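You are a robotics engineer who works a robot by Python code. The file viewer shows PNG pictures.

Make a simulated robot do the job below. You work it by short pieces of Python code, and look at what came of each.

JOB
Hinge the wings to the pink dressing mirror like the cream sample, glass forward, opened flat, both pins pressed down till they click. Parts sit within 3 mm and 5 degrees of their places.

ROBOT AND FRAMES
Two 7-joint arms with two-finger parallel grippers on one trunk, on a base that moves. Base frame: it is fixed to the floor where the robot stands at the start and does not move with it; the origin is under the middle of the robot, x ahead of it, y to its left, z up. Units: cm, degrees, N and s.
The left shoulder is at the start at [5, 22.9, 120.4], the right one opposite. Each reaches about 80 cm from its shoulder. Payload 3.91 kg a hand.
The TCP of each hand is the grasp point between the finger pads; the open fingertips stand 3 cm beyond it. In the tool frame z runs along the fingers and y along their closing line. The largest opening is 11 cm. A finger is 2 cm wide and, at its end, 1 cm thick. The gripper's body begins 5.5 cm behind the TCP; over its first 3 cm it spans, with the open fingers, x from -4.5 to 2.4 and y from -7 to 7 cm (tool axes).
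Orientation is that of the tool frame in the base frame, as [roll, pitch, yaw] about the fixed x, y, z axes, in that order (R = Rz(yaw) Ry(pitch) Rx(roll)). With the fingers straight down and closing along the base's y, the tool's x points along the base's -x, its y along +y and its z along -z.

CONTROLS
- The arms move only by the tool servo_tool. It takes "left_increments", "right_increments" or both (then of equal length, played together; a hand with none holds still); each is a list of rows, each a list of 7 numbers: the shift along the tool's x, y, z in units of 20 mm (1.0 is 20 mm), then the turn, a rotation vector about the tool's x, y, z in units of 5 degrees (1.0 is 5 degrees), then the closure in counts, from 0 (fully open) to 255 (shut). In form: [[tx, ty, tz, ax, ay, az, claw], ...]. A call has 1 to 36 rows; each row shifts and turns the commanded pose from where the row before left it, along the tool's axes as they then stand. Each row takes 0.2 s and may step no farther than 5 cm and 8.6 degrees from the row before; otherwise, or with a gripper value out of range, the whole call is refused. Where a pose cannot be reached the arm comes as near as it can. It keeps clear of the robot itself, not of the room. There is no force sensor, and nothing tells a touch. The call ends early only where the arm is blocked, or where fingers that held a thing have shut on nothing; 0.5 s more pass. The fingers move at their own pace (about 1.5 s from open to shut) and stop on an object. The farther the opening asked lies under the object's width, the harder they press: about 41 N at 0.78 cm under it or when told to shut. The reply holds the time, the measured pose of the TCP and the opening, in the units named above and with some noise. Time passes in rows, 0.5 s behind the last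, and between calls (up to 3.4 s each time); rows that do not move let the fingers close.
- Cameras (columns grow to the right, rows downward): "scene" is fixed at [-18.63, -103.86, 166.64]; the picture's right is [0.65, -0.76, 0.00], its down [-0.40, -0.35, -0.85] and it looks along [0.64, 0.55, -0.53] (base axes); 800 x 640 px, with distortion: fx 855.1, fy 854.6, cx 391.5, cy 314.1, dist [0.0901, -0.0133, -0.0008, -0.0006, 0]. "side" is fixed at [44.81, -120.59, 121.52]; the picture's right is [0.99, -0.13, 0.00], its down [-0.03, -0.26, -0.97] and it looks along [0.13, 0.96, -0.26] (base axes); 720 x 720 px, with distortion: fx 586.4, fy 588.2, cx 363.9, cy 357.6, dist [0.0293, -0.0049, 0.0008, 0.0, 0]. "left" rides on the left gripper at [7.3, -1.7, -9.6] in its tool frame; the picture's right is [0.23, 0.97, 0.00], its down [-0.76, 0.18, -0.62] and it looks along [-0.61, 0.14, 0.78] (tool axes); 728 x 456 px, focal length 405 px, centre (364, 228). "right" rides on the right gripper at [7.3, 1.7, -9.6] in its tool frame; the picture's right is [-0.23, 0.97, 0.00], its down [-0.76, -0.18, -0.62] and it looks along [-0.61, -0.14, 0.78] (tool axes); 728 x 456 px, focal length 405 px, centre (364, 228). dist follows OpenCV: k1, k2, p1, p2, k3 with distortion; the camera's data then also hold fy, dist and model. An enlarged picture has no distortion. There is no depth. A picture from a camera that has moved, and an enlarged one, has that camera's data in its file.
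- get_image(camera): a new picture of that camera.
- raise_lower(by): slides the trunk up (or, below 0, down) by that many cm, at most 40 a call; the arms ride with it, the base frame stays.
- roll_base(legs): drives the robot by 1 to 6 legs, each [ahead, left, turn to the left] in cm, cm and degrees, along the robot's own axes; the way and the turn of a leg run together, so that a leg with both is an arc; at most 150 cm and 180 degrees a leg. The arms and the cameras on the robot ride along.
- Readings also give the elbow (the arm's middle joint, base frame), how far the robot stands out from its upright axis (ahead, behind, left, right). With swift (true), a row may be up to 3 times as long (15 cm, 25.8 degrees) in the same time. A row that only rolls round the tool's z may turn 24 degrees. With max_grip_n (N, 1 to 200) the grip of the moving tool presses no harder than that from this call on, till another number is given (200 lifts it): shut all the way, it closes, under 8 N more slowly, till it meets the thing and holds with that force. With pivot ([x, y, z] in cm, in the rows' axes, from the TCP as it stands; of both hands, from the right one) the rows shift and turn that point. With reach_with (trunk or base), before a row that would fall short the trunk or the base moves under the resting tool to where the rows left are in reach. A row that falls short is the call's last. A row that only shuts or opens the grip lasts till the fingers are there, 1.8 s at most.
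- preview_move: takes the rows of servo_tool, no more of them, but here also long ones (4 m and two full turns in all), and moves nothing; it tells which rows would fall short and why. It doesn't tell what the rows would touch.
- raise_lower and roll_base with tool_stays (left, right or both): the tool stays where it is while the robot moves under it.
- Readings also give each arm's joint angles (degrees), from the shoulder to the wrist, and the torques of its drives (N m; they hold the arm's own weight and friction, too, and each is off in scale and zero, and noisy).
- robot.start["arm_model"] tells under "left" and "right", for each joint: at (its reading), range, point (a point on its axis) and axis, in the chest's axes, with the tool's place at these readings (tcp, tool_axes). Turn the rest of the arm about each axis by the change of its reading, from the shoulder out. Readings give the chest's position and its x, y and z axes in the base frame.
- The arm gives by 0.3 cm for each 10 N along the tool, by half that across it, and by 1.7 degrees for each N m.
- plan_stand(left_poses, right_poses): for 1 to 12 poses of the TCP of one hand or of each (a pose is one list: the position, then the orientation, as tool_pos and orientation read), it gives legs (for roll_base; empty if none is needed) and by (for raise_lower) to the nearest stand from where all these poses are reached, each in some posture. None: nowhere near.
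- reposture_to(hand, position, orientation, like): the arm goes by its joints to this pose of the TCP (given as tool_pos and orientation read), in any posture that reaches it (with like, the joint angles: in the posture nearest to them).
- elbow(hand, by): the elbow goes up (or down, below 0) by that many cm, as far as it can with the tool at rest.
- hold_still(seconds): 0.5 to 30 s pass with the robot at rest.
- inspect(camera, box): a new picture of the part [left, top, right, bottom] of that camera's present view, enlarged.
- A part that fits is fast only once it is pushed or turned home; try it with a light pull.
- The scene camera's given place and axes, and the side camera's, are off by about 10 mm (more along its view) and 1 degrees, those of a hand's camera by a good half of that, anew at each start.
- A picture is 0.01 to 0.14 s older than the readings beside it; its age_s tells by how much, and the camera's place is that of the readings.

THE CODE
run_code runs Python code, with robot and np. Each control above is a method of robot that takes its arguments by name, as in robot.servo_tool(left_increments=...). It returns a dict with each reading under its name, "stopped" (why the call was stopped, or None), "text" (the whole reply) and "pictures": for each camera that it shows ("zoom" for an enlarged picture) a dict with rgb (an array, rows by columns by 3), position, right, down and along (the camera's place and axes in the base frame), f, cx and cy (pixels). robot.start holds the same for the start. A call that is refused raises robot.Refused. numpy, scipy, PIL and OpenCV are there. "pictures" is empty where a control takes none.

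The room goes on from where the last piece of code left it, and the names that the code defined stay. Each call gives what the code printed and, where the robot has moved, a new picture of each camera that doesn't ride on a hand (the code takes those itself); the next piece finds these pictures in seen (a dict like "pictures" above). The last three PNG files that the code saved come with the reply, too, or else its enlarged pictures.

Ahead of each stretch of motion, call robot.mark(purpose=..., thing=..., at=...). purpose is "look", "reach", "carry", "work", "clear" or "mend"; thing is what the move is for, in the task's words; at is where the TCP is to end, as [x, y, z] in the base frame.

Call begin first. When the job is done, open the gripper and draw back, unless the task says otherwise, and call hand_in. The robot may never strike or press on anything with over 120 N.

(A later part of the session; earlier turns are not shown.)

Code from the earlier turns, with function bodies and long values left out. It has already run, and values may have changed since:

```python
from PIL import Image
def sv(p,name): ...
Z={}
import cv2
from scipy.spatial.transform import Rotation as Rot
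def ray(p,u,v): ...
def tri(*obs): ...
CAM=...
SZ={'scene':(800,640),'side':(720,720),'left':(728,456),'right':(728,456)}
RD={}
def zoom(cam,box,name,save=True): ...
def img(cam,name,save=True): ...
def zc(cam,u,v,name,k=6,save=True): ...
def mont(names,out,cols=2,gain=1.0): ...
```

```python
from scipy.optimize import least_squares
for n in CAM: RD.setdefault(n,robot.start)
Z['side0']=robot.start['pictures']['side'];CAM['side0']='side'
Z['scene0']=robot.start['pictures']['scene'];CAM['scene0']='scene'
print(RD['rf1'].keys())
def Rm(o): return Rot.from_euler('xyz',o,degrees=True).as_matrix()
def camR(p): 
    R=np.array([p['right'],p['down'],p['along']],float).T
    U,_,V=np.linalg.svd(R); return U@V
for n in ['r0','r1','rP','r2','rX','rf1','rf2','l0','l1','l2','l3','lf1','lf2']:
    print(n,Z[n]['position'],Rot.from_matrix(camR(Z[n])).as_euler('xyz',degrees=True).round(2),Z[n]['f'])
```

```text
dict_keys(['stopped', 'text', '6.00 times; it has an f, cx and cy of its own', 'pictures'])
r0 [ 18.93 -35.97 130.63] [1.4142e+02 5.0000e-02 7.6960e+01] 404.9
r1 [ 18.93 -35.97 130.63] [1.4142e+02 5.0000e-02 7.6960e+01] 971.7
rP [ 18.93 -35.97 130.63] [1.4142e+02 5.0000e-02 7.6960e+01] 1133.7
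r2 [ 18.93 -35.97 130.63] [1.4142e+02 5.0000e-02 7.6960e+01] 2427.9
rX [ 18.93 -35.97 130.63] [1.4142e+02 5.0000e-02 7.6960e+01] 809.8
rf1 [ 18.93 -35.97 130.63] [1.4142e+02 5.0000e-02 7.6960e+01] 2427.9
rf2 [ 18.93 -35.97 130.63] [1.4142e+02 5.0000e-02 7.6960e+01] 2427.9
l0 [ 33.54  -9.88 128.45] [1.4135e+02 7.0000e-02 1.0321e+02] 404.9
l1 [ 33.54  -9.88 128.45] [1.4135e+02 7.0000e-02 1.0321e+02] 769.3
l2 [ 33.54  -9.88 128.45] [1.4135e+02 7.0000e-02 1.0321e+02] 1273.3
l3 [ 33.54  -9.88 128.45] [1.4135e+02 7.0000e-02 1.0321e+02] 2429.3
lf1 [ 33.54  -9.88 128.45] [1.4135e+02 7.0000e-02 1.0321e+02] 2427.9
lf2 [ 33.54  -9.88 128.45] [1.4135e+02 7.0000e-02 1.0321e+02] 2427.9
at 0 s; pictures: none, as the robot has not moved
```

```python
def T_(R,p):
    T=np.eye(4);T[:3,:3]=R;T[:3,3]=p;return T
def dT(v): return T_(Rot.from_rotvec(np.radians(v[3:6])).as_matrix(),v[:3])
inv=np.linalg.inv
def orth(R): U,_,V=np.linalg.svd(R); return U@V
MOUNT={h:T_(orth(np.array([[-s*0.2272,0.9738,0],[-0.761,-s*0.1776,-0.624],[-0.6078,-s*0.1417,0.7813]]).T),[7.3,s*1.68,-9.63]) for h,s in(('right',1),('left',-1))}
def toolT(r,h): return T_(Rm(r[h+'_orientation']),r[h+'_tool_pos'])
SNAP={0:{h:(toolT(robot.start,h),robot.start[h+'_gripper_width']) for h in('left','right')}}
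SN={n:0 for n in Z}
cur=0
_z,_i=zoom,img
def zoom(cam,box,name,save=True):
    SN[name]=cur; return _z(cam,box,name,save)
def img(cam,name,save=True):
    SN[name]=cur; return _i(cam,name,save)
OBS=[]
def ob(pt,*l):
    for n,u,v in l: OBS.append((pt,n,u,v))
ob('w1',('cR',553,421.5),('sW',79,193),('l1',421,155.5))
ob('w2',('cW',507.5,281),('sW',487.5,238),('l2',337,243),('r1',396,385))
ob('MR',('cM',616,405),('sM',467.5,319))
ob('ML',('cM',171.5,178),('sM',270,171))
ob('MRl',('sM2',439.5,416.5)); ob('MLl',('l2',137.5,426))
ob('br1',('cW',83,178),('l1',700,362)); ob('br2',('cW',306,341),('l1',563,321))
ob('b1mp',('f',254,417),('e',212,412),('rf1',630,131)); ob('b1mm',('f',328,478),('e',196,475),('rf1',463,140))
ob('b1pm',('f',405,429),('e',318,477)); ob('b1pp',('e',326,415),('rf1',667,263))
ob('b2mp',('f',389,333),('e',414,418),('rf1',692,357)); ob('b2mm',('f',464,390),('e',409,480),('rf1',538,365)); ob('b2pm',('f',536,344),('e',531,485))
ob('tA',('r2',327,245),('l3',102,200),('f',115,236),('e',385,332)); ob('tB',('r2',396,219),('l3',209,203),('f',75,222),('e',372,311))
ob('tC',('r2',424,271),('l3',254,304),('f',98,194),('e',414,305)); ob('tD',('r2',356,296),('l3',150,302),('f',137,208),('e',428,325))
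ob('s1',('cX',466.5,308),('sX',513,520)); ob('s2',('cX',570,232),('sX',702,526),('rX',498,395))
ob('h2',('cX',273,554),('sX',45,527)); ob('h1',('rX',261,44),('side0',234.5,628))
# tool points: (hand,kind,sx,sy)
ob(('right','tip',1,-1),('rf1',399,82));ob(('right','tip',-1,-1),('rf1',524,305));ob(('right','tip',1,1),('rf2',266,87),('sR',339,521));ob(('right','tip',-1,1),('rf2',264,362),('sR',426,521),('cR',78,316))
ob(('left','tip',1,-1),('lf1',458,80));ob(('left','tip',-1,-1),('lf1',470,387));ob(('left','tip',1,1),('lf2',344,83));ob(('left','tip',-1,1),('lf2',206,334))
ob(('right','fs',1,-1),('sR',175,132),('cR',414,194));ob(('right','fs',-1,-1),('sR',233,132),('cR',467,170))
ob(('left','fs',1,-1),('sL',325,235));ob(('left','fs',-1,-1),('sL',365,236))
ob(('right','b2',1,-1),('r0',87,438),('cR',215,98));ob(('right','b1',1,-1),('r0',195,425),('cR',137,58));ob(('right','b1',1,1),('r0',502,387));ob(('right','b2',1,1),('r0',649,368))
ob(('left','b2',1,-1),('l0',15,357));ob(('left','b1',1,-1),('l0',193,378));ob(('left','b1',1,1),('l0',560,421));ob(('left','b2',1,1),('l0',686,436))
CONS=[('MR','MRl',[0,1]),('ML','MLl',[0,1]),('MR','ML',[2]),('MRl','MLl',[2]),('w1','w2',[2]),('br1','br2',[2]),('s1','s2',[2]),('h1','h2',[2]),('b1mm','b2pm',[2])]
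def nrm(p,u,v):
    if 'dist' in p:
        K=np.array([[p['f'],0,p['cx']],[0,p['fy'],p['cy']],[0,0,1]])
        return cv2.undistortPoints(np.array([[[u,v]]],float),K,p['dist'])[0,0]
    return np.array([(u-p['cx'])/p['f'],(v-p['cy'])/p['f']])
FIX={c:T_(camR(Z[c+'0']),Z[c+'0']['position']) for c in('scene','side')}
G0=np.array([0.97,2.97,0.0, 0.6,2.0,-4.8, 2.4,3.3,5.5,-6.5]);GS=np.array([.05,.07,.05, .3,.6,1, .2,1,1,1])
P={'G':G0.copy()}
for c in SZ:P['c_'+c]=np.zeros(6)
def handT(P,s,h): return SNAP[s][h][0]@dT(P.get(f's{s}{h}',np.zeros(6)))
def camT(P,n):
    c=CAM[n]
    return (FIX[c] if c in FIX else handT(P,SN[n],c)@MOUNT[c])@dT(P['c_'+c])
def toolpt(G,k,sx,sy,w):
    if k=='tip':return [sx*G[0],sy*(w/2+G[2]),G[1]]
    if k=='fs':return [sx*G[3],sy*(w/2+G[4]),G[5]]
    if k=='b1':return [G[6],sy*G[7],G[9]]
    if k=='b2':return [G[6],sy*G[8],G[9]]
def ray(n,u,v):
    T=camT(P,n);x=nrm(Z[n],u,v);d=T[:3,:3]@np.array([x[0],x[1],1]);return T[:3,3],d/np.linalg.norm(d)
def tri(*obs):
    A=np.zeros((3,3));b=np.zeros(3);rs=[]
    for n,u,v in obs:
        o,d=ray(n,u,v);M=np.eye(3)-np.outer(d,d);A+=M;b+=M@o;rs.append((o,M))
    X=np.linalg.solve(A,b)
    return X.round(3),[round(float(np.linalg.norm(M@(X-o))),3) for o,M in rs]
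def proj(n,X):
    q=(inv(camT(P,n))@np.append(X,1))[:3];p=Z[n]
    if 'dist' in p:
        K=np.array([[p['f'],0,p['cx']],[0,p['fy'],p['cy']],[0,0,1]]);return cv2.projectPoints(q[None],np.zeros(3),np.zeros(3),K,p['dist'])[0][0,0]
    return np.array([q[0]/q[2]*p['f']+p['cx'],q[1]/q[2]*p['f']+p['cy']])
def onz(n,u,v,z):
    o,d=ray(n,u,v);return (o+d*(z-o[2])/d[2]).round(2)
def BA(verbose=True):
    for pt in {o[0] for o in OBS if isinstance(o[0],str)}:
        if 'p_'+pt not in P:
            l=[o[1:] for o in OBS if o[0]==pt]
            P['p_'+pt]=tri(*l)[0] if len(l)>1 else onz(*l[0],85)
    for pt,n,u,v in OBS:
        for h in {CAM[n]}|({pt[0]} if not isinstance(pt,str) else set()):
            if h in MOUNT:P.setdefault(f's{SN[n]}{h}',np.zeros(6))
    keys=list(P);idx=np.cumsum([0]+[len(P[k]) for k in keys])
    NX=[nrm(Z[n],u,v) for _,n,u,v in OBS]
    def un(x):return {k:x[idx[i]:idx[i+1]] for i,k in enumerate(keys)}
    def res(x):
        Q=un(x);r=[];C={};H={}
        for (pt,n,u,v),nx in zip(OBS,NX):
            key=(CAM[n],SN[n])
            if key not in C:C[key]=inv(camT(Q,n))
            if isinstance(pt,str):X=np.append(Q['p_'+pt],1);sg=1.0
            else:
                hk=(SN[n],pt[0])
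                if hk not in H:H[hk]=handT(Q,*hk)
                X=H[hk]@np.append(toolpt(Q['G'],*pt[1:],SNAP[SN[n]][pt[0]][1]),1);sg=(4 if CAM[n]==pt[0] else 2) if pt[1]=='tip' else 1.2
            q=C[key]@X;r+=list((q[:2]/q[2]-nx)*Z[n]['f']/sg)
        for k in keys:
            if k.startswith('c_'):r+=list(Q[k]/(np.array([.7,.7,1.2,.7,.7,.7])*(1 if k[2:] in FIX else .55)))
            elif k[0]=='s':r+=list(Q[k]/np.array([.06]*3+[.08]*3))
        r+=list((Q['G']-G0)/GS)
        for a,b,ax in CONS:r+=list((Q['p_'+a]-Q['p_'+b])[ax]/0.01)
        return np.array(r)
    s=least_squares(res,np.concatenate([P[k] for k in keys]),method='lm')
    P.update(un(s.x));sd=un(np.sqrt(np.diag(inv(s.jac.T@s.jac))))
    print('cost',s.cost*2,'dof',len(s.fun)-len(s.x))
    for i,o in enumerate(OBS):
        e=s.fun[2*i:2*i+2]
        if abs(e).max()>2:print('  ',o,e.round(1))
    for k in keys:
        if verbose is True or k in verbose:print(k,P[k].round(2),sd[k].round(2))
np.set_printoptions(suppress=True,linewidth=160)
BA()
```

```text
cost 59.64410285671145 dof 116
G [ 0.96  2.95  0.09  0.55  1.63 -4.92  2.34  2.53  4.58 -6.48] [0.01 0.07 0.02 0.01 0.06 0.08 0.03 0.02 0.03 0.08]
c_scene [ 0.51  0.15  0.    0.65 -0.35 -0.49] [0.18 0.16 0.35 0.08 0.08 0.08]
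c_side [ 0.4   0.09 -0.32 -0.53 -0.46 -0.36] [0.2  0.16 0.31 0.07 0.09 0.08]
c_left [ 0.23 -0.18  0.28  0.37 -0.35  0.38] [0.02 0.05 0.08 0.1  0.08 0.07]
c_right [-0.15 -0.71 -0.74  0.26  0.27  0.25] [0.02 0.05 0.08 0.1  0.08 0.07]
p_b2mp [ 53.79 -59.01  85.06] [0.13 0.13 0.15]
p_h2 [ 56.29 -76.62  82.52] [0.16 0.19 0.17]
p_br2 [76.22  1.48 80.11] [0.21 0.16 0.21]
p_tB [ 54.24 -42.78  80.71] [0.12 0.09 0.16]
p_b1mm [ 46.24 -61.69  85.05] [0.11 0.14 0.16]
p_MLl [ 90.2  -30.89  85.27] [0.2  0.1  0.16]
p_tD [ 56.42 -44.32  80.78] [0.12 0.1  0.16]
p_tC [ 56.06 -42.44  80.73] [0.12 0.09 0.16]
p_h1 [ 39.07 -73.67  82.52] [0.12 0.19 0.17]
p_br1 [78.44 14.71 80.12] [0.22 0.2  0.21]
p_w2 [ 65.82 -18.47  94.9 ] [0.12 0.08 0.12]
p_ML [ 90.2  -30.89 101.81] [0.2  0.1  0.12]
p_s1 [ 77.34 -75.18  79.49] [0.21 0.2  0.18]
p_b2pm [ 57.02 -63.54  85.04] [0.14 0.15 0.16]
p_MRl [ 87.14 -47.25  85.27] [0.21 0.12 0.16]
p_tA [ 54.6  -44.68  80.75] [0.12 0.1  0.16]
p_b1mp [ 46.89 -57.81  85.06] [0.11 0.12 0.15]
p_MR [ 87.14 -47.25 101.81] [0.21 0.12 0.12]
p_b1pm [ 50.17 -62.3   85.02] [0.12 0.15 0.16]
p_w1 [ 53.88 -11.34  94.9 ] [0.09 0.08 0.12]
p_b1pp [ 50.8  -58.47  85.07] [0.12 0.13 0.16]
p_s2 [ 85.19 -76.53  79.49] [0.23 0.2  0.18]
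p_b2mm [ 53.13 -62.87  85.08] [0.13 0.14 0.16]
s0left [ 0.05 -0.01 -0.04 -0.02 -0.01  0.04] [0.05 0.06 0.05 0.07 0.07 0.07]
s0right [-0.04  0.01  0.04  0.03  0.01  0.03] [0.05 0.06 0.05 0.07 0.07 0.07]
at 0 s; pictures: none, as the robot has not moved
```

```python
def zat(n,u,v,xy):
    o,d=ray(n,u,v);t=np.dot(np.array(xy[:2])-o[:2],d[:2])/np.dot(d[:2],d[:2]);return (o+t*d).round(2)
print('table',tri(('f',319,611),('e',200,659)),tri(('f',449,522),('e',408,665)))
print('w1 top ends',tri(('cW',26,267),('sW',106,120),('l2',564,59)),tri(('cW',254,186),('sW',338,123),('l2',502,236)))
print('w2 top ends',tri(('cW',535,190),('sW',518,162),('l2',313,309)),tri(('cW',746,112),('l2',282,441)))
w1=P['p_w1'];w2=P['p_w2'];MR=P['p_MR'];ML=P['p_ML']
print('barrel bottom',zat('sW',81,604,w1),zat('sW',477,667,w2))
print('wing bottom',zat('sW',112,676,w1+[1,-.2,0]),'holder top',tri(('a',232,538),('d',109,519)))
print('top knuckle bottom',zat('sM',456,423,MR),'low knuckle bottom',zat('sM2',429,512,MR))
print('pin1 top',tri(('f',344,122),('e',253,46)),'pin2 top',tri(('f',486,43),('e',472,50)))
print('pin1 hole',tri(('f',329,423),('e',262,443),('rf1',565,203)),'pin2 hole',tri(('f',462,338),('e',470,450),('rf1',631,418)))
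print('sample pins',tri(('b',499,333),('g',382,129)),tri(('b',250,190),('g',336,47)))
print('sample wing R end',tri(('b',634,457),('g',410,243)),'L',onz('b',143,168,101.8))
zt=78.1
print('front edge',onz('side0',243,578,zt),onz('side0',333,350,zt),onz('scene0',440,636,zt),onz('scene0',150,350,zt))
print('back edge',onz('sX',445,35,zt),onz('sX',719,345,zt),onz('cX',372,0,zt),onz('cX',592,128,zt))
print('sign corner',tri(('scene0',419,177),('side0',554,281)),tri(('scene0',294,121),('side0',519,261)),onz('l1',450,344,zt))
zc('side',356,425,'sP');zc('scene',498,455,'cP');zoom('side',[0,280,330,720],'legs')
```

```text
table (array([ 46.231, -61.756,  78.114]), [0.041, 0.041]) (array([ 53.137, -62.839,  78.036]), [0.006, 0.006])
w1 top ends (array([ 54.814, -11.524,  97.359]), [0.129, 0.077, 0.058]) (array([ 62.046, -12.664,  97.282]), [0.01, 0.018, 0.009])
w2 top ends (array([ 66.732, -18.623,  97.33 ]), [0.102, 0.073, 0.034]) (array([ 74.045, -19.776,  97.247]), [0.008, 0.008])
barrel bottom [ 53.84 -11.33  80.88] [ 65.81 -18.47  80.89]
wing bottom [ 54.84 -11.53  78.36] holder top (array([ 55.118, -13.067,  80.244]), [0.161, 0.161])
top knuckle bottom [ 87.14 -47.25  99.35] low knuckle bottom [ 87.15 -47.26  82.75]
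pin1 top (array([ 48.436, -59.775,  99.224]), [0.044, 0.044]) pin2 top (array([ 55.315, -60.98 ,  99.228]), [0.027, 0.027])
pin1 hole (array([ 48.475, -60.1  ,  85.1  ]), [0.032, 0.02, 0.015]) pin2 hole (array([ 55.374, -61.28 ,  85.076]), [0.029, 0.021, 0.019])
sample pins (array([ 67.588, -53.48 , 103.952]), [0.003, 0.003]) (array([ 70.414, -37.117, 103.949]), [0.012, 0.012])
sample wing R end (array([ 66.21 , -61.545, 101.719]), [0.001, 0.001]) L [ 71.59 -29.31 101.8 ]
front edge [ 38.62 -60.1   78.1 ] [56.62 42.26 78.1 ] [ 37.69 -63.27  78.1 ] [51.01 15.33 78.1 ]
back edge [104.48 -18.2   78.1 ] [ 96.71 -62.57  78.1 ] [ 97.03 -60.75  78.1 ] [ 94.78 -73.71  78.1 ]
sign corner (array([ 97.196,  -9.634, 104.819]), [0.02, 0.02]) (array([106.847,  34.209, 103.425]), [0.508, 0.508]) [83.02 -7.21 78.1 ]
at 0 s; pictures: sP.png, cP.png, legs.png
```

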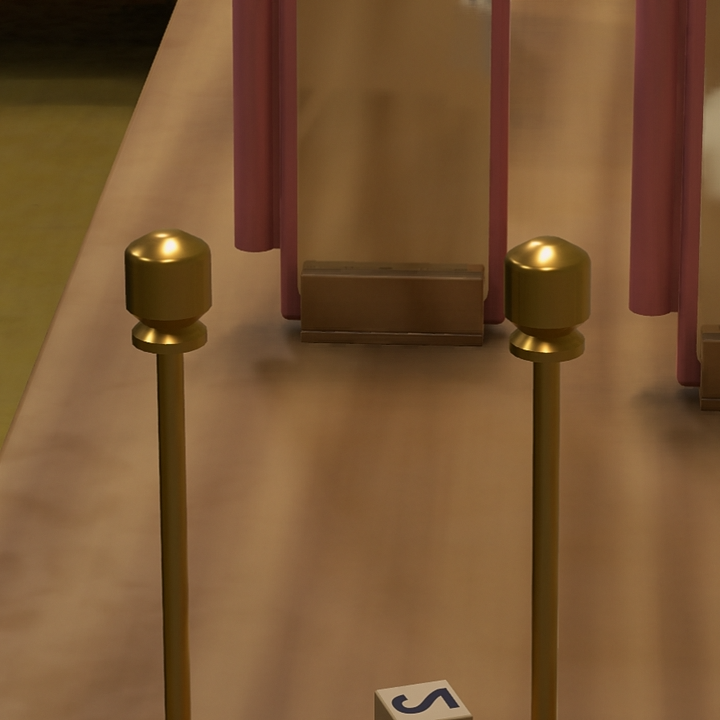

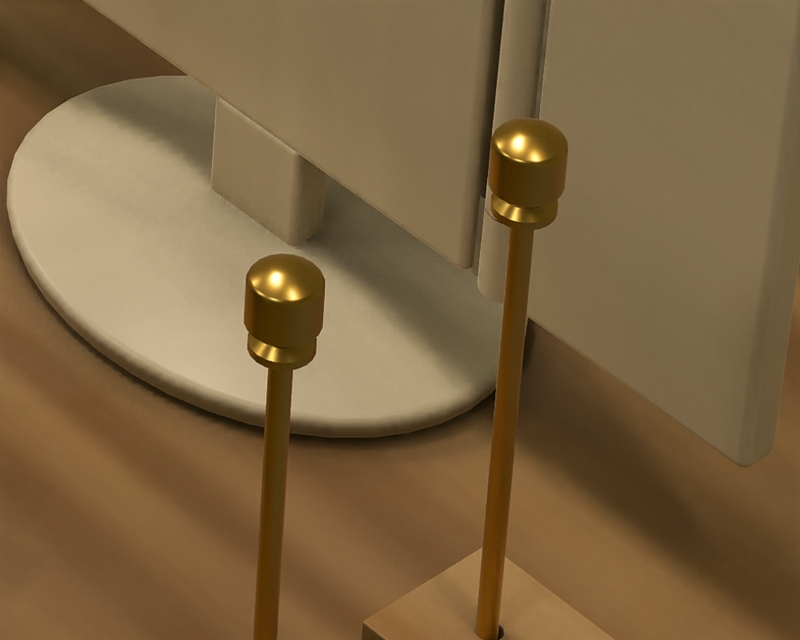

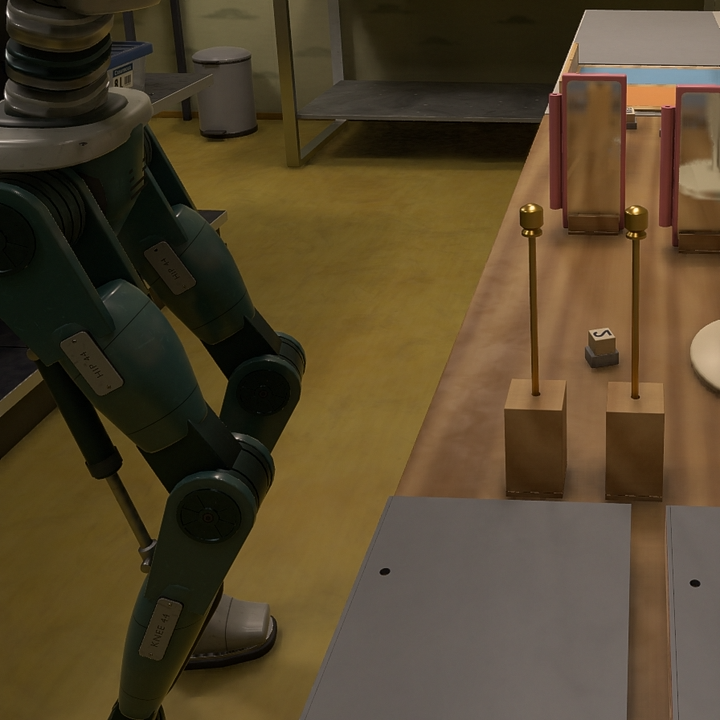

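```python
def ony(n,u,v,y):
    o,d=ray(n,u,v);return (o+d*(y-o[1])/d[1]).round(1)
for uv in [(150,110),(140,285),(200,385),(272,470),(258,510)]: print('R leg',ony('legs',*uv,-10),ony('legs',*uv,-16))
for uv in [(200,212),(255,295),(303,360),(277,630)]: print('L leg',ony('legs',*uv,10))
print('chest',ony('side0',143,230,0))
A0=-10.5
TF=T_(Rot.from_euler('z',A0,degrees=True).as_matrix(),[0,0,0])
def tb(p): return (inv(TF)@np.append(p,1))[:3]
def bs(p): return (TF@np.append(p,1))[:3]
for k in ['MR','ML','w1','w2']:print(k,tb(P['p_'+k]).round(2))
def pose6(T): return [float(x) for x in list(T[:3,3])+list(Rot.from_matrix(T[:3,:3]).as_euler('xyz',degrees=True))]
for X in (80,85,90,94,100,110):
    r=robot.plan_stand(left_poses=[list(bs([X,-5,100]))+[180,0,180+A0]],right_poses=[list(bs([X,-45,100]))+[180,0,180+A0]])
    print(X,r['text'])
r=robot.preview_move(right_increments=[[-5,0,0,0,0,0,0]]);print(r)
```

```text
R leg [  8.4 -10.   93.9] [ 10.4 -16.   95.4]
R leg [  4.9 -10.   72.8] [  7.1 -16.   75.4]
R leg [ 10.3 -10.   59.2] [ 12.2 -16.   62.6]
R leg [ 17.8 -10.   46.6] [ 19.2 -16.   50.7]
R leg [ 15.5 -10.   40.9] [ 17.1 -16.   45.3]
L leg [ 6.7 10.  74.4]
L leg [12.9 10.  61.6]
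L leg [18.7 10.  51. ]
L leg [11.2 10.   4.3]
chest [ 17.1   0.  114.4]
MR [ 94.29 -30.58 101.81]
ML [ 94.32 -13.93 101.81]
w1 [55.05 -1.33 94.9 ]
w2 [68.09 -6.17 94.9 ]
80 legs: [[30.0, -22.5, 0.0]]
by: -10.0
85 legs: [[30.0, -22.5, 0.0], [0.0, 0.0, -15.0]]
by: -10.0
90 legs: [[30.0, -22.5, 0.0]]
by: -10.0
94 legs: None
by: None
100 legs: None
by: None
110 legs: None
by: None
{'stopped': None, 'text': 'every row is in reach', 'every row is in reach': '', 'pictures': {}}
at 0 s; pictures: scene, side
```

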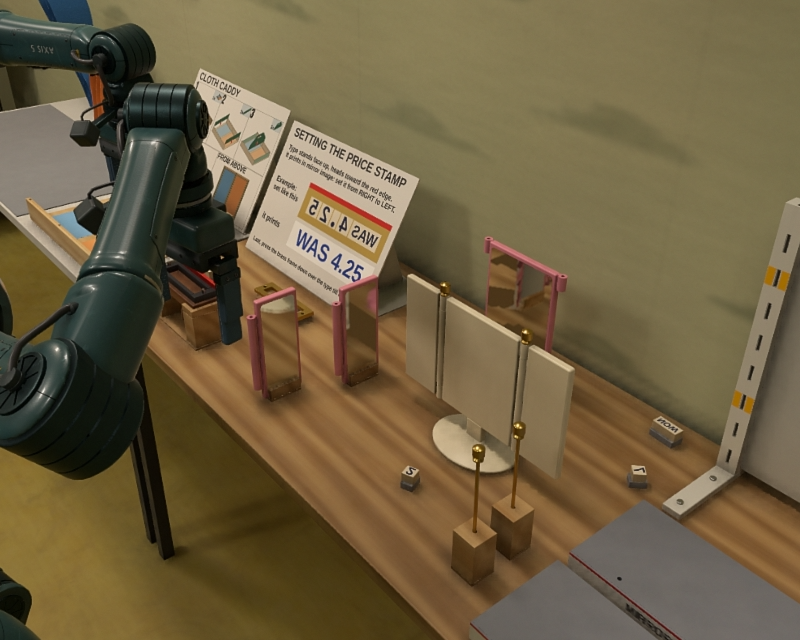

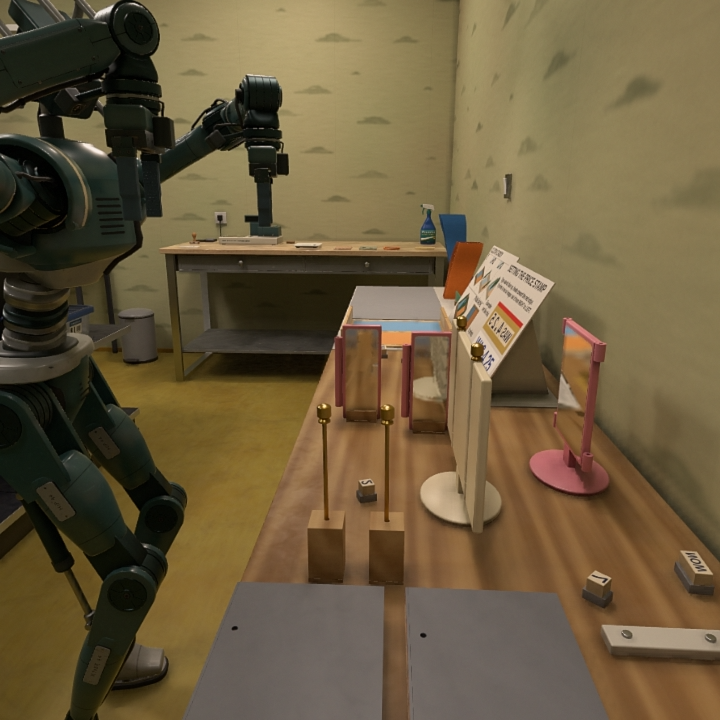

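```python
zoom('side',[170,60,330,220],'hL');zoom('scene',[40,10,300,260],'hS')
mont(['hL'],'m2',cols=1,gain=2);mont(['hS'],'m3',cols=1,gain=1.8)
zoom('scene',[60,330,460,640],'under')
```

```text
at 0 s; pictures: m2.png, m3.png, under.png
```

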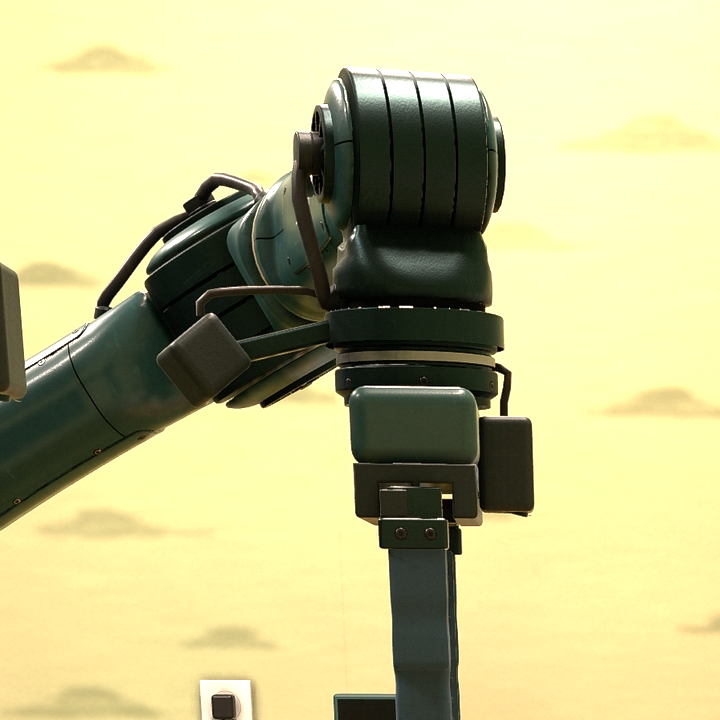

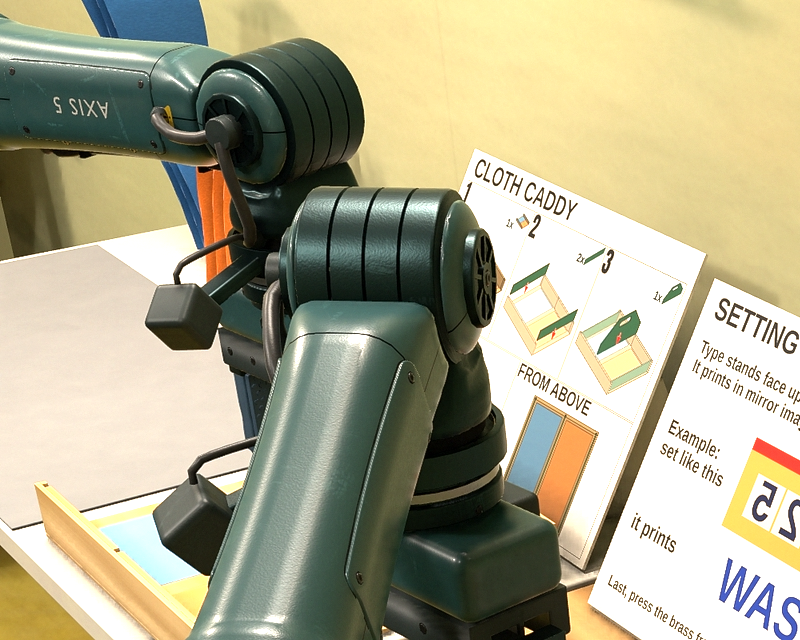

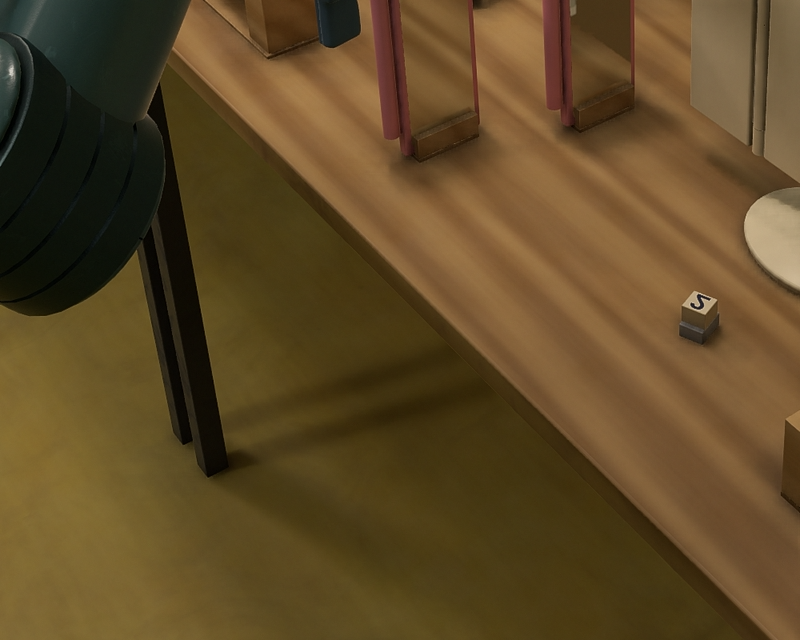

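```python
AM=robot.start['arm_model']
def rotm(a,t):
    K=np.array([[0,-a[2],a[1]],[a[2],0,-a[0]],[-a[1],a[0],0]]);return np.eye(3)+np.sin(t)*K+(1-np.cos(t))*K@K
AMn={h:dict(at=np.array(m['at']),rg=np.array(m['range']),pt=np.array(m['point']),ax=np.array(m['axis'])/np.linalg.norm(m['axis'],axis=1)[:,None],T=T_(orth(np.array(m['tool_axes']).T),m['tcp'])) for h,m in AM.items()}
def fk(h,q,C):
    m=AMn[h];T=C.copy();pts=[];axs=[]
    for i in range(7):
        pts.append(T[:3,:3]@m['pt'][i]+T[:3,3]);axs.append(T[:3,:3]@m['ax'][i])
        R=rotm(m['ax'][i],np.radians(q[i]-m['at'][i]));T=T@T_(R,m['pt'][i]-R@m['pt'][i])
    return T@m['T'],np.array(pts),np.array(axs)
def ik(h,Tg,q,C,bias=0.0,it=30):
    m=AMn[h];q=np.array(q,float);mid=m['rg'].mean(1);hw=(m['rg'][:,1]-m['rg'][:,0])/2
    for k in range(it):
        T,p,a=fk(h,q,C)
        e=np.r_[(Tg[:3,3]-T[:3,3])/30,Rot.from_matrix(Tg[:3,:3]@T[:3,:3].T).as_rotvec()]
        if np.linalg.norm(e)<1e-4 and (bias==0 or k>it-8):break
        J=np.r_[np.cross(a,T[:3,3]-p).T/30,a.T]
        s=(q-mid)/hw;W=np.diag(1/(1+20*s**12))
        Ji=W@J.T@inv(J@W@J.T+1e-4*np.eye(6))
        dq=Ji@e
        if bias and k<it-8:dq+=(np.eye(7)-np.linalg.pinv(J)@J)@(-bias*s**5)
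        dq=np.degrees(dq);dq*=min(1,15/(abs(dq).max()+1e-9))
        q=np.clip(q+dq,m['rg'][:,0],m['rg'][:,1])
    return q,np.linalg.norm(e)*30
def Rz(a):return rotm([0,0,1],np.radians(a))
def chest(X,Y,z=120.4,a=0):return TF@T_(Rz(a),[X,Y,z])
def ori(a,g,up=1):
    a,g=np.radians([a,g]);z=np.array([np.cos(g)*np.cos(a),np.cos(g)*np.sin(a),-np.sin(g)]);x=up*np.array([np.sin(g)*np.cos(a),np.sin(g)*np.sin(a),np.cos(g)])
    return np.array([x,np.cross(z,x),z]).T
def TP(p,a,g,up=1):return TF@T_(ori(a,g,up),p)
def tr(x=0,y=0,z=0):return T_(np.eye(3),[x,y,z])
def box(x,y,z,r):
    g=[np.linspace(a+r,b-r,max(1,int(np.ceil((b-a-2*r)/r))+1)) if b-a>2*r else [(a+b)/2] for a,b in(x,y,z)]
    M=np.array(np.meshgrid(*g)).reshape(3,-1).T;return np.c_[M,np.full(len(M),r*1.1)]
def cap(a,b,r):
    n=int(np.linalg.norm(np.subtract(a,b))/(r*.7))+2;return np.c_[np.linspace(a,b,n),np.full(n,r)]
def xf(T,S):return np.c_[S[:,:3]@T[:3,:3].T+T[:3,3],S[:,3]]
def handS(h,w,fingers=True):
    s=1 if h=='right' else -1
    l=[box((-2.4,2.4),(-5.8,5.8),(-10.3,-5.5),1.2),box((-4.5,-2.4),(-2.5,2.5),(-9.4,-5.5),1),np.array([[8.2,s*1.9,-10.7,2.1]]),cap([3,s,-12.5],[8,s*1.8,-12.5],1.2),cap([0,0,-11],[0,0,-19],3.9)]
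    if fingers:
        for t in(1,-1):l+=[box((-1.05,1.05),sorted((t*w/2,t*(w/2+1))),(0,3),.5),box((-1.3,1.3),sorted((t*w/2,t*(w/2+1.6))),(-7,0),.8)]
    return np.vstack(l)
def armS(h,q,C):
    T,p,a=fk(h,q,C);return np.vstack([cap(p[1],p[3],5.5),cap(p[3],p[5],4.3),[[*p[3],6.5]],[[*p[5],4.8]]])
# wing frame: origin at barrel middle, x toward free edge, z up
WINGS=np.vstack([box((.9,8.3),(-.5,.5),(-9.5,9.5),.5),cap([0,0,-6.4],[0,0,6.4],.7)])
PINS=np.vstack([cap([0,0,-1.4],[0,0,-.8],.8),cap([0,0,-21],[0,0,-2],.35)])
ENV={'sample':xf(TF,np.vstack([box((75.6,76.7),(-48.7,-15.3),(82.8,101.8),.55),[[76.2,-40.3,103.1,1]],[[76.0,-23.7,103.1,1]]])),
 'mirror':xf(TF,box((93.6,95),(-31.3,-13.2),(82.8,101.8),.7)),
 'sign':xf(TF,np.vstack([cap([83,y,78],[97.5,y,105],1) for y in np.arange(8.5,90,2)])),
 'rack':xf(TF,box((97,103),(-100,-58),(78,135),2)),
 'w1':xf(TF@tr(55.05,-1.33,87.9),WINGS),'w2':xf(TF@tr(68.09,-6.17,87.9),WINGS),
 'p1':xf(tr(48.44,-59.8,99.2),PINS),'p2':xf(tr(55.32,-61,99.2),PINS)}
from scipy.spatial.distance import cdist
def dist(A,B):return float((cdist(A[:,:3],B[:,:3])-A[:,3:]-B[:,3]).min())
def envd(S,skip=()):
    d={k:dist(S,v) for k,v in ENV.items() if k not in skip};St=xf(inv(TF),S)
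    d['wall']=float((106.5-St[:,0]-St[:,3]).min());k=min(d,key=d.get);return k,round(d[k],1)
def sight(c,X,S):
    o=camT(P,c+'0')[:3,3];d=o-X;d/=np.linalg.norm(d);v=S[:,:3]-X;t=np.clip(v@d,0,None)
    return round(float((np.linalg.norm(v-t[:,None]*d,axis=1)-S[:,3]).min()),1)
rng=np.random.default_rng(0)
def marg(h,q):return np.minimum(q-AMn[h]['rg'][:,0],AMn[h]['rg'][:,1]-q).min()
def sols(h,T,C,n=6):
    out=[]
    for i in range(n):
        rg=AMn[h]['rg'];q,e=ik(h,T,rg.mean(1)+(rng.random(7)-.5)*(rg[:,1]-rg[:,0])*.7,C,bias=.5,it=70)
        if e<.05 and not any(abs(q-o).max()<35 for o in out):out.append(q)
    return sorted(out,key=lambda q:-marg(h,q))
GW=T_(ori(180,42,1),[5.2,0,7.5])   # tool in wing frame
def WP(p,u):return TF@T_(Rz(u),p)
mr,ml=tb(MR),tb(ML)
C=chest(34,-16)
def show(nm,h,T,C,X=None,w=1.5,skip=()):
    for q in sols(h,T,C)[:3]:
        S=np.vstack([armS(h,q,C),xf(T,handS(h,w,False))])
        print(nm,q.round(0),'m',round(marg(h,q)),'elb',tb(fk(h,q,C)[1][3]).round(0),envd(S,skip),'' if X is None else (sight('scene',X,S),sight('side',X,S)))
show('pick w1','left',WP([55.05,-1.33,87.9],1.4)@GW,C,skip=['w1'])
TwR=WP([mr[0],mr[1],92.3],180)@GW;TwL=WP([ml[0],ml[1],92.3],90)@GW
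show('wing R','left',TwR,C,MR,skip=['w1'])
show('wing L','left',TwL,C,ML,skip=['w1','w2'])
for up in(1,-1):
  for a in(50,70,90):
    for g in(30,45,60):
        d=min(dist(xf(TP([mr[0],mr[1],103.1+dz],a,g,up)@tr(z=-2),handS('right',1.6)),xf(TwR,handS('left',1))) for dz in range(0,20,2))
        print(up,a,g,round(d,1),end=' | ')
  print()
```

```text
pick w1 [  80.   41. -101.  110.  -58.   93. -112.] m 22 elb [ 63.  26. 116.] ('w2', 2.0) 
wing R [ 79. -12. -92.  69.  32. -81. -94.] m 11 elb [ 68.  -1. 115.] ('sample', 2.9) (1.7, 6.2)
wing R [  92.  -14. -108.   69. -132.   73.   97.] m 9 elb [ 69.  -2. 121.] ('sample', 2.9) (1.7, 6.2)
wing L [ 74.  25. -73.  55. -64.  69. -70.] m 46 elb [ 67.  18. 113.] ('sign', 2.9) (8.6, 8.6)
wing L [ 66.  21. -53.  55.  99. -78. 113.] m 37 elb [ 66.  16. 109.] ('sign', 2.9) (8.6, 8.6)
1 50 30 -1.3 | 1 50 45 -0.2 | 1 50 60 -0.9 | 1 70 30 0.3 | 1 70 45 1.6 | 1 70 60 0.7 | 1 90 30 3.0 | 1 90 45 3.0 | 1 90 60 2.6 | 
-1 50 30 -1.3 | -1 50 45 -0.2 | -1 50 60 -0.9 | -1 70 30 0.3 | -1 70 45 1.6 | -1 70 60 0.7 | -1 90 30 3.0 | -1 90 45 3.0 | -1 90 60 2.6 |
at 0 s; pictures: none, as the robot has not moved
```

```python
for st in [(34,-20,122),]:
  C=chest(*st);print(st)
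  show('wing R','left',WP([mr[0],mr[1],92.3],175)@GW,C,MR,skip=['w1'])
  show('wing L','left',TwL,C,ML,skip=['w1','w2'])
  for up in(1,-1):
    print('up',up)
    g=50
    for dz in(20,0):show(f'pinR{dz}','right',TP([mr[0],mr[1],103.1+dz],80,g,up)@tr(z=-2),C,MR)
    for dz in(20,0):show(f'pinL{dz}','right',TP([ml[0],ml[1],103.1+dz],25,g,up)@tr(z=-2),C,ML)
    for a in(0,45,90):show(f'pick p2 a{a}','right',TP([65.5,-50,98],a,g,up)@tr(z=-2),C,skip=['p2'])
```

```text
(34, -20, 122)
wing R [  92.   -4. -110.   81. -136.   69.   97.] m 19 elb [ 70.  -1. 122.] ('sample', 2.9) (2.3, 6.8)
wing L [ 73.  28. -73.  54. -61.  71. -75.] m 44 elb [ 66.  16. 114.] ('sign', 2.9) (8.6, 8.6)
up 1
pinR20 [105.  29. -84.  56. -56.  82. -48.] m 33 elb [ 66. -56. 130.] ('wall', 7.2) (-0.3, 20.3)
pinR20 [ 99.  27. -69.  56. 113. -87. 135.] m 28 elb [ 67. -55. 127.] ('wall', 7.2) (-2.0, 18.1)
pinR20 [ 123.  -23.  123.   56.  -86. -101.   80.] m 0 elb [ 64. -33. 137.] ('wall', 7.2) (16.8, 21.9)
pinR0 [ 80.  33. -78.  67. -69.  67. -53.] m 48 elb [ 66. -58. 118.] ('wall', 7.2) (-0.6, 2.4)
pinR0 [ 73.  31. -64.  67. 100. -73. 129.] m 42 elb [ 65. -57. 115.] ('wall', 7.2) (0.7, 2.4)
pinL20 [112.   8. -90.  71. -96.  69.  42.] m 31 elb [ 68. -45. 134.] ('wall', 11.0) (-0.1, 22.8)
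pinL0 [  89.   11.  -94.   81.   58.  -59. -125.] m 34 elb [ 70. -47. 121.] ('mirror', 6.7) (-3.1, 4.6)
pinL0 [  92.   11.  -98.   81. -120.   57.   56.] m 34 elb [ 70. -47. 123.] ('mirror', 6.7) (-4.1, 4.6)
pick p2 a45 [ 10. 118. -49. 139. -59.   7. -44.] m 5 elb [ 38. -71. 135.] ('p1', 3.6) 
pick p2 a45 [122.  -2. 133. 139. -78. -80.   5.] m 5 elb [ 66. -43. 137.] ('p1', 3.6) 
pick p2 a45 [ -34.   44.   37.  139. -101.   78.  -28.] m 5 elb [ 29. -65. 103.] ('p1', 3.6) 
pick p2 a90 [-26.  72.  21. 119. -69.  78. -72.] m 25 elb [ 37. -73. 113.] ('p1', 6.6) 
pick p2 a90 [-24.  71.  20. 119. 110. -80. 109.] m 25 elb [ 37. -72. 112.] ('p1', 6.6) 
pick p2 a90 [ 115.   -6.  129.  119. -105.  -88.   -8.] m 17 elb [ 68. -41. 134.] ('p1', 6.6) 
up -1
pinR20 [110.  29. -94.  56. -48.  79. 129.] m 36 elb [ 66. -56. 131.] ('wall', 7.2) (0.8, 19.7)
pinR20 [ 96.  26. -64.  56. 108. -89. -44.] m 26 elb [ 67. -55. 126.] ('wall', 7.2) (-2.5, 17.4)
pinR0 [ 85.  34. -86.  67. -63.  63. 125.] m 47 elb [ 66. -59. 120.] ('wall', 7.2) (-1.9, 0.2)
pinR0 [ 70.  30. -58.  67.  96. -76. -51.] m 39 elb [ 65. -57. 114.] ('wall', 7.2) (0.7, 0.2)
pinL20 [ 113.    8.  -92.   71.  -95.   68. -138.] m 31 elb [ 68. -45. 134.] ('wall', 13.0) (0.2, 23.2)
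pinL20 [106.   8. -81.  71.  76. -75.  41.] m 31 elb [ 69. -45. 131.] ('wall', 13.0) (-1.3, 20.1)
pinL0 [ 77.  10. -77.  81.  48. -69.  46.] m 33 elb [ 69. -47. 115.] ('sample', 4.9) (-2.7, 4.6)
pick p2 a45 [-39.  49.  38. 139.  81. -71. -26.] m 5 elb [ 28. -67. 106.] ('p1', 3.6) 
pick p2 a45 [ 49. 110. -77. 139.  95. -25. -24.] m 5 elb [ 33. -73. 128.] ('p1', 3.6) 
pick p2 a45 [123.  -1. 133. 139. 101.  78.   4.] m 5 elb [ 66. -44. 138.] ('p1', 3.6) 
pick p2 a90 [ -6. 106. -22. 119. -39.  50.  86.] m 25 elb [ 42. -73. 130.] ('p1', 6.6) 
pick p2 a90 [-22.  69.  20. 119. 109. -82. -70.] m 25 elb [ 37. -72. 112.] ('p1', 6.6) 
pick p2 a90 [ 44.  95. -63. 119. 126. -60. -82.] m 25 elb [ 39. -74. 123.] ('p1', 6.6)
at 0 s; pictures: none, as the robot has not moved
```

```python
print(robot.plan_stand(left_poses=[pose6(TwL)],right_poses=[pose6(TP([mr[0],mr[1],123.1],80,50,1)@tr(z=-2))])['text'])
print('table leg',tb(onz('scene0',166,558,0)))
C=chest(34,-18,126)
show('pick w1','left',WP([55.05,-1.33,87.9],1.4)@GW,C,skip=['w1'])
show('wing R','left',WP([mr[0],mr[1],92.3],178)@GW,C,MR,skip=['w1'])
show('wing L','left',TwL,C,ML,skip=['w1','w2'])
for dz in(20,0):show(f'pinR{dz}','right',TP([mr[0],mr[1],103.1+dz],82,g,1)@tr(z=-2),C,MR)
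for dz in(20,0):show(f'pinL{dz}','right',TP([ml[0],ml[1],103.1+dz],45,g,1)@tr(z=-2),C,ML)
for a in(60,82):
  show(f'pick p2 a{a}','right',TP([65.5,-50,98],a,g,1)@tr(z=-2),C,skip=['p2'])
  show(f'pick p1 a{a}','right',TP([58.5,-50,98],a,g,1)@tr(z=-2),C,skip=['p1'])
  show(f'lift p1 a{a}','right',TP([58.5,-50,110],a,g,1)@tr(z=-2),C,skip=['p1'])
```

```text
legs: None
by: None
table leg [51.65136616 49.4609419   0.        ]
pick w1 [  72.   43. -101.  106.  -66.   93. -118.] m 22 elb [ 62.  25. 118.] ('w2', 2.0) 
pick w1 [ 70.  43. -99. 106. 113. -94.  63.] m 21 elb [ 61.  25. 118.] ('w2', 2.0) 
wing R [ 69.  -7. -89.  71.  22. -78. -96.] m 16 elb [ 68.  -1. 115.] ('sample', 2.9) (1.9, 6.5)
wing R [  86.  -10. -111.   71. -139.   69.  100.] m 13 elb [ 69.  -2. 123.] ('sample', 2.9) (1.9, 6.5)
wing R [ 34. -23. -42.  71. 154.  76.  45.] m 0 elb [ 56.  -8. 104.] ('sample', 2.9) (1.9, 6.5)
wing L [ 68.  24. -69.  50. -66.  70. -77.] m 45 elb [ 66.  16. 116.] ('sign', 2.9) (8.6, 8.6)
wing L [ 61.  20. -50.  50.  97. -77. 105.] m 38 elb [ 66.  14. 113.] ('sign', 2.9) (8.6, 8.6)
wing L [  89.  -21.  122.   50.  111.   90. -125.] m 2 elb [ 69.  -5. 124.] ('sign', 2.9) (8.6, 8.6)
pinR20 [100.  32. -83.  59. -57.  81. -53.] m 34 elb [ 66. -56. 131.] ('wall', 7.0) (1.5, 21.7)
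pinR20 [ 119.  -21.  124.   59.  -87. -101.   72.] m 2 elb [ 65. -31. 140.] ('wall', 7.0) (18.6, 21.9)
pinR0 [ 75.  34. -74.  64. -71.  68. -60.] m 47 elb [ 65. -56. 119.] ('wall', 7.0) (-3.0, 2.4)
pinR0 [ 101.  -23.  126.   64.  101.   87. -123.] m 0 elb [ 68. -30. 130.] ('wall', 7.0) (1.5, 2.4)
pinL20 [103.  17. -85.  75. -91.  63.  17.] m 40 elb [ 68. -48. 133.] ('wall', 10.1) (-0.1, 21.2)
pinL20 [ 100.   16.  -80.   75.   85.  -66. -163.] m 9 elb [ 69. -48. 132.] ('wall', 10.1) (-0.8, 19.9)
pinL0 [  82.   18.  -90.   80. -111.   48.   22.] m 41 elb [ 69. -49. 122.] ('mirror', 5.9) (-3.5, 3.6)
pinL0 [ 41. -15. -14.  80.  14. -86. 158.] m 8 elb [ 60. -32. 105.] ('sample', 5.1) (-0.1, 3.6)
pick p2 a60 [ 31. 105. -67. 126. -53.  27. -70.] m 18 elb [ 36. -71. 132.] ('p1', 4.3) 
pick p2 a60 [-34.  48.  32. 126. -92.  77. -51.] m 18 elb [ 29. -65. 109.] ('p1', 4.3) 
pick p2 a60 [-31.  46.  32. 126.  87. -80. 129.] m 18 elb [ 30. -64. 107.] ('p1', 4.3) 
pick p1 a60 [-43.  33.  45. 135. -93.  87. -58.] m 9 elb [ 23. -59. 106.] ('p2', 8.8) 
pick p1 a60 [115.  14. 131. 135.  89.  77. 163.] m 9 elb [ 67. -50. 137.] ('p2', 8.8) 
pick p1 a60 [ 57. 116. -97. 135. 122. -30. 105.] m 9 elb [ 29. -70. 132.] ('p2', 8.8) 
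lift p1 a60 [ 68. 128. -77. 140. -49.  52. -63.] m 4 elb [ 23. -67. 133.] ('p2', 18.1) 
lift p1 a60 [ 133.   -1.  113.  141. -111.  -85.   -2.] m 3 elb [ 62. -42. 147.] ('p2', 18.1) 
lift p1 a60 [ 79. 127. -84. 141. 125. -58. 122.] m 3 elb [ 22. -67. 129.] ('p2', 18.1) 
pick p2 a82 [-30.  64.  23. 117. -77.  77. -71.] m 27 elb [ 34. -69. 114.] ('p1', 6.0) 
pick p2 a82 [ 49.  97. -76. 117. 127. -51.  95.] m 27 elb [ 38. -72. 127.] ('p1', 6.0) 
pick p2 a82 [107.  -2. 129. 117. -97. -88.  -8.] m 18 elb [ 69. -42. 134.] ('p1', 6.0) 
pick p1 a82 [ 37. 109. -75. 127. -46.  42. -97.] m 17 elb [ 34. -71. 133.] ('p2', 7.3) 
pick p1 a82 [-42.  47.  39. 127. -82.  89. -73.] m 17 elb [ 27. -65. 110.] ('p2', 7.3) 
pick p1 a82 [-41.  47.  39. 127.  97. -90. 107.] m 17 elb [ 27. -64. 110.] ('p2', 7.3) 
lift p1 a82 [ 56. 119. -67. 132. -41.  63. -83.] m 12 elb [ 28. -69. 134.] ('p2', 17.1) 
lift p1 a82 [ 129.   -3.  116.  132. -120.  -89.  -11.] m 12 elb [ 64. -41. 145.] ('p2', 17.1) 
lift p1 a82 [-39.  56.  58. 132. 116. -98. 123.] m 12 elb [ 30. -68. 113.] ('p2', 17.1)
at 0 s; pictures: scene, side
```

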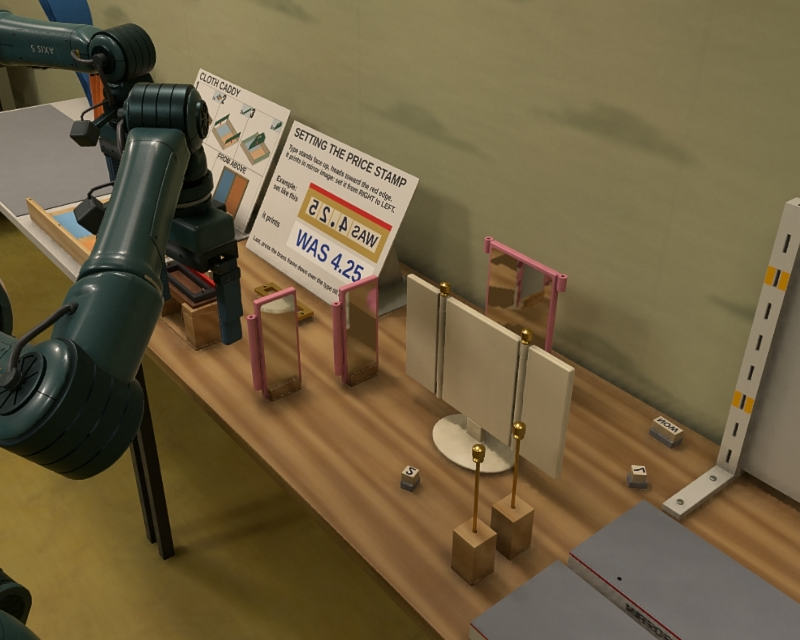

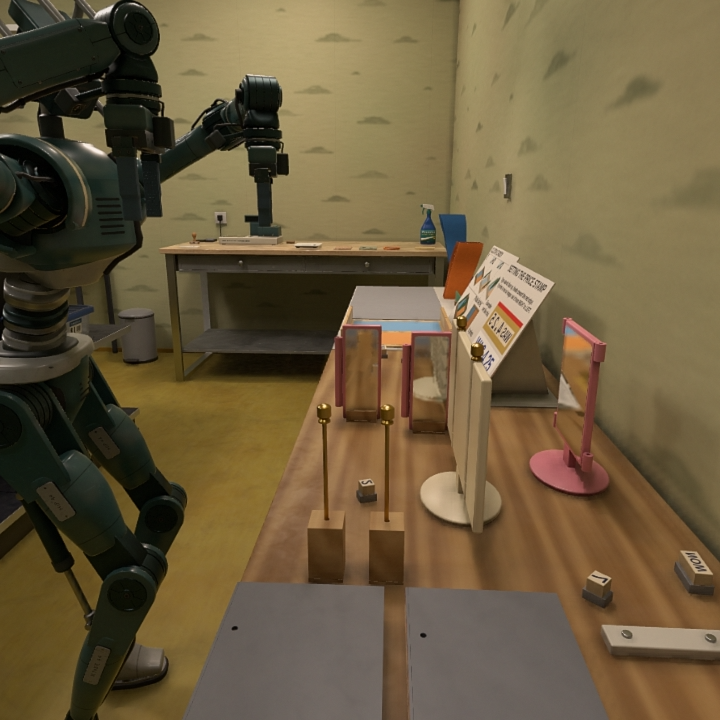

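```python
for Y in(10,-20):
  for X in (85,92,97,102):
    r=robot.plan_stand(left_poses=[list(bs([X,Y,100]))+[180,0,180+A0]])
    print(X,Y,r['text'].replace('\n',' '))
print(robot.plan_stand(left_poses=[[30,130,100,180,0,180]])['text'])
print(robot.plan_stand(left_poses=[pose6(WP([ml[0],ml[1],92.3],110)@GW)],right_poses=[pose6(TP([ml[0],ml[1],123.1],35,50,1)@tr(z=-2))])['text'])
print(robot.plan_stand(left_poses=[pose6(TwR)],right_poses=[pose6(TP([mr[0],mr[1],123.1],82,50,1)@tr(z=-2))])['text'])
```

```text
85 10 legs: [[30.0, -15.0, 0.0], [0.0, 0.0, -15.0]] by: -10.0
92 10 legs: [[30.0, -7.5, 0.0], [0.0, 0.0, -30.0]] by: -10.0
97 10 legs: [[30.0, 7.5, 0.0], [0.0, 0.0, -90.0]] by: -10.0
102 10 legs: [[30.0, 7.5, 0.0], [0.0, 0.0, -90.0]] by: -10.0
85 -20 legs: [[22.5, -30.0, 0.0], [0.0, 0.0, -30.0]] by: -10.0
92 -20 legs: [[22.5, -22.5, 0.0], [0.0, 0.0, -60.0]] by: -10.0
97 -20 legs: [[22.5, -30.0, 0.0], [0.0, 0.0, -60.0]] by: -10.0
102 -20 legs: [[22.5, -30.0, 0.0], [0.0, 0.0, -90.0]] by: -10.0
legs: [[15.0, 60.0, 0.0]]
by: 0.0
legs: [[30.0, -22.5, 0.0]]
by: -10.0
legs: [[22.5, -45.0, 0.0], [0.0, 0.0, 15.0]]
by: -10.0
at 0 s; pictures: scene, side
```

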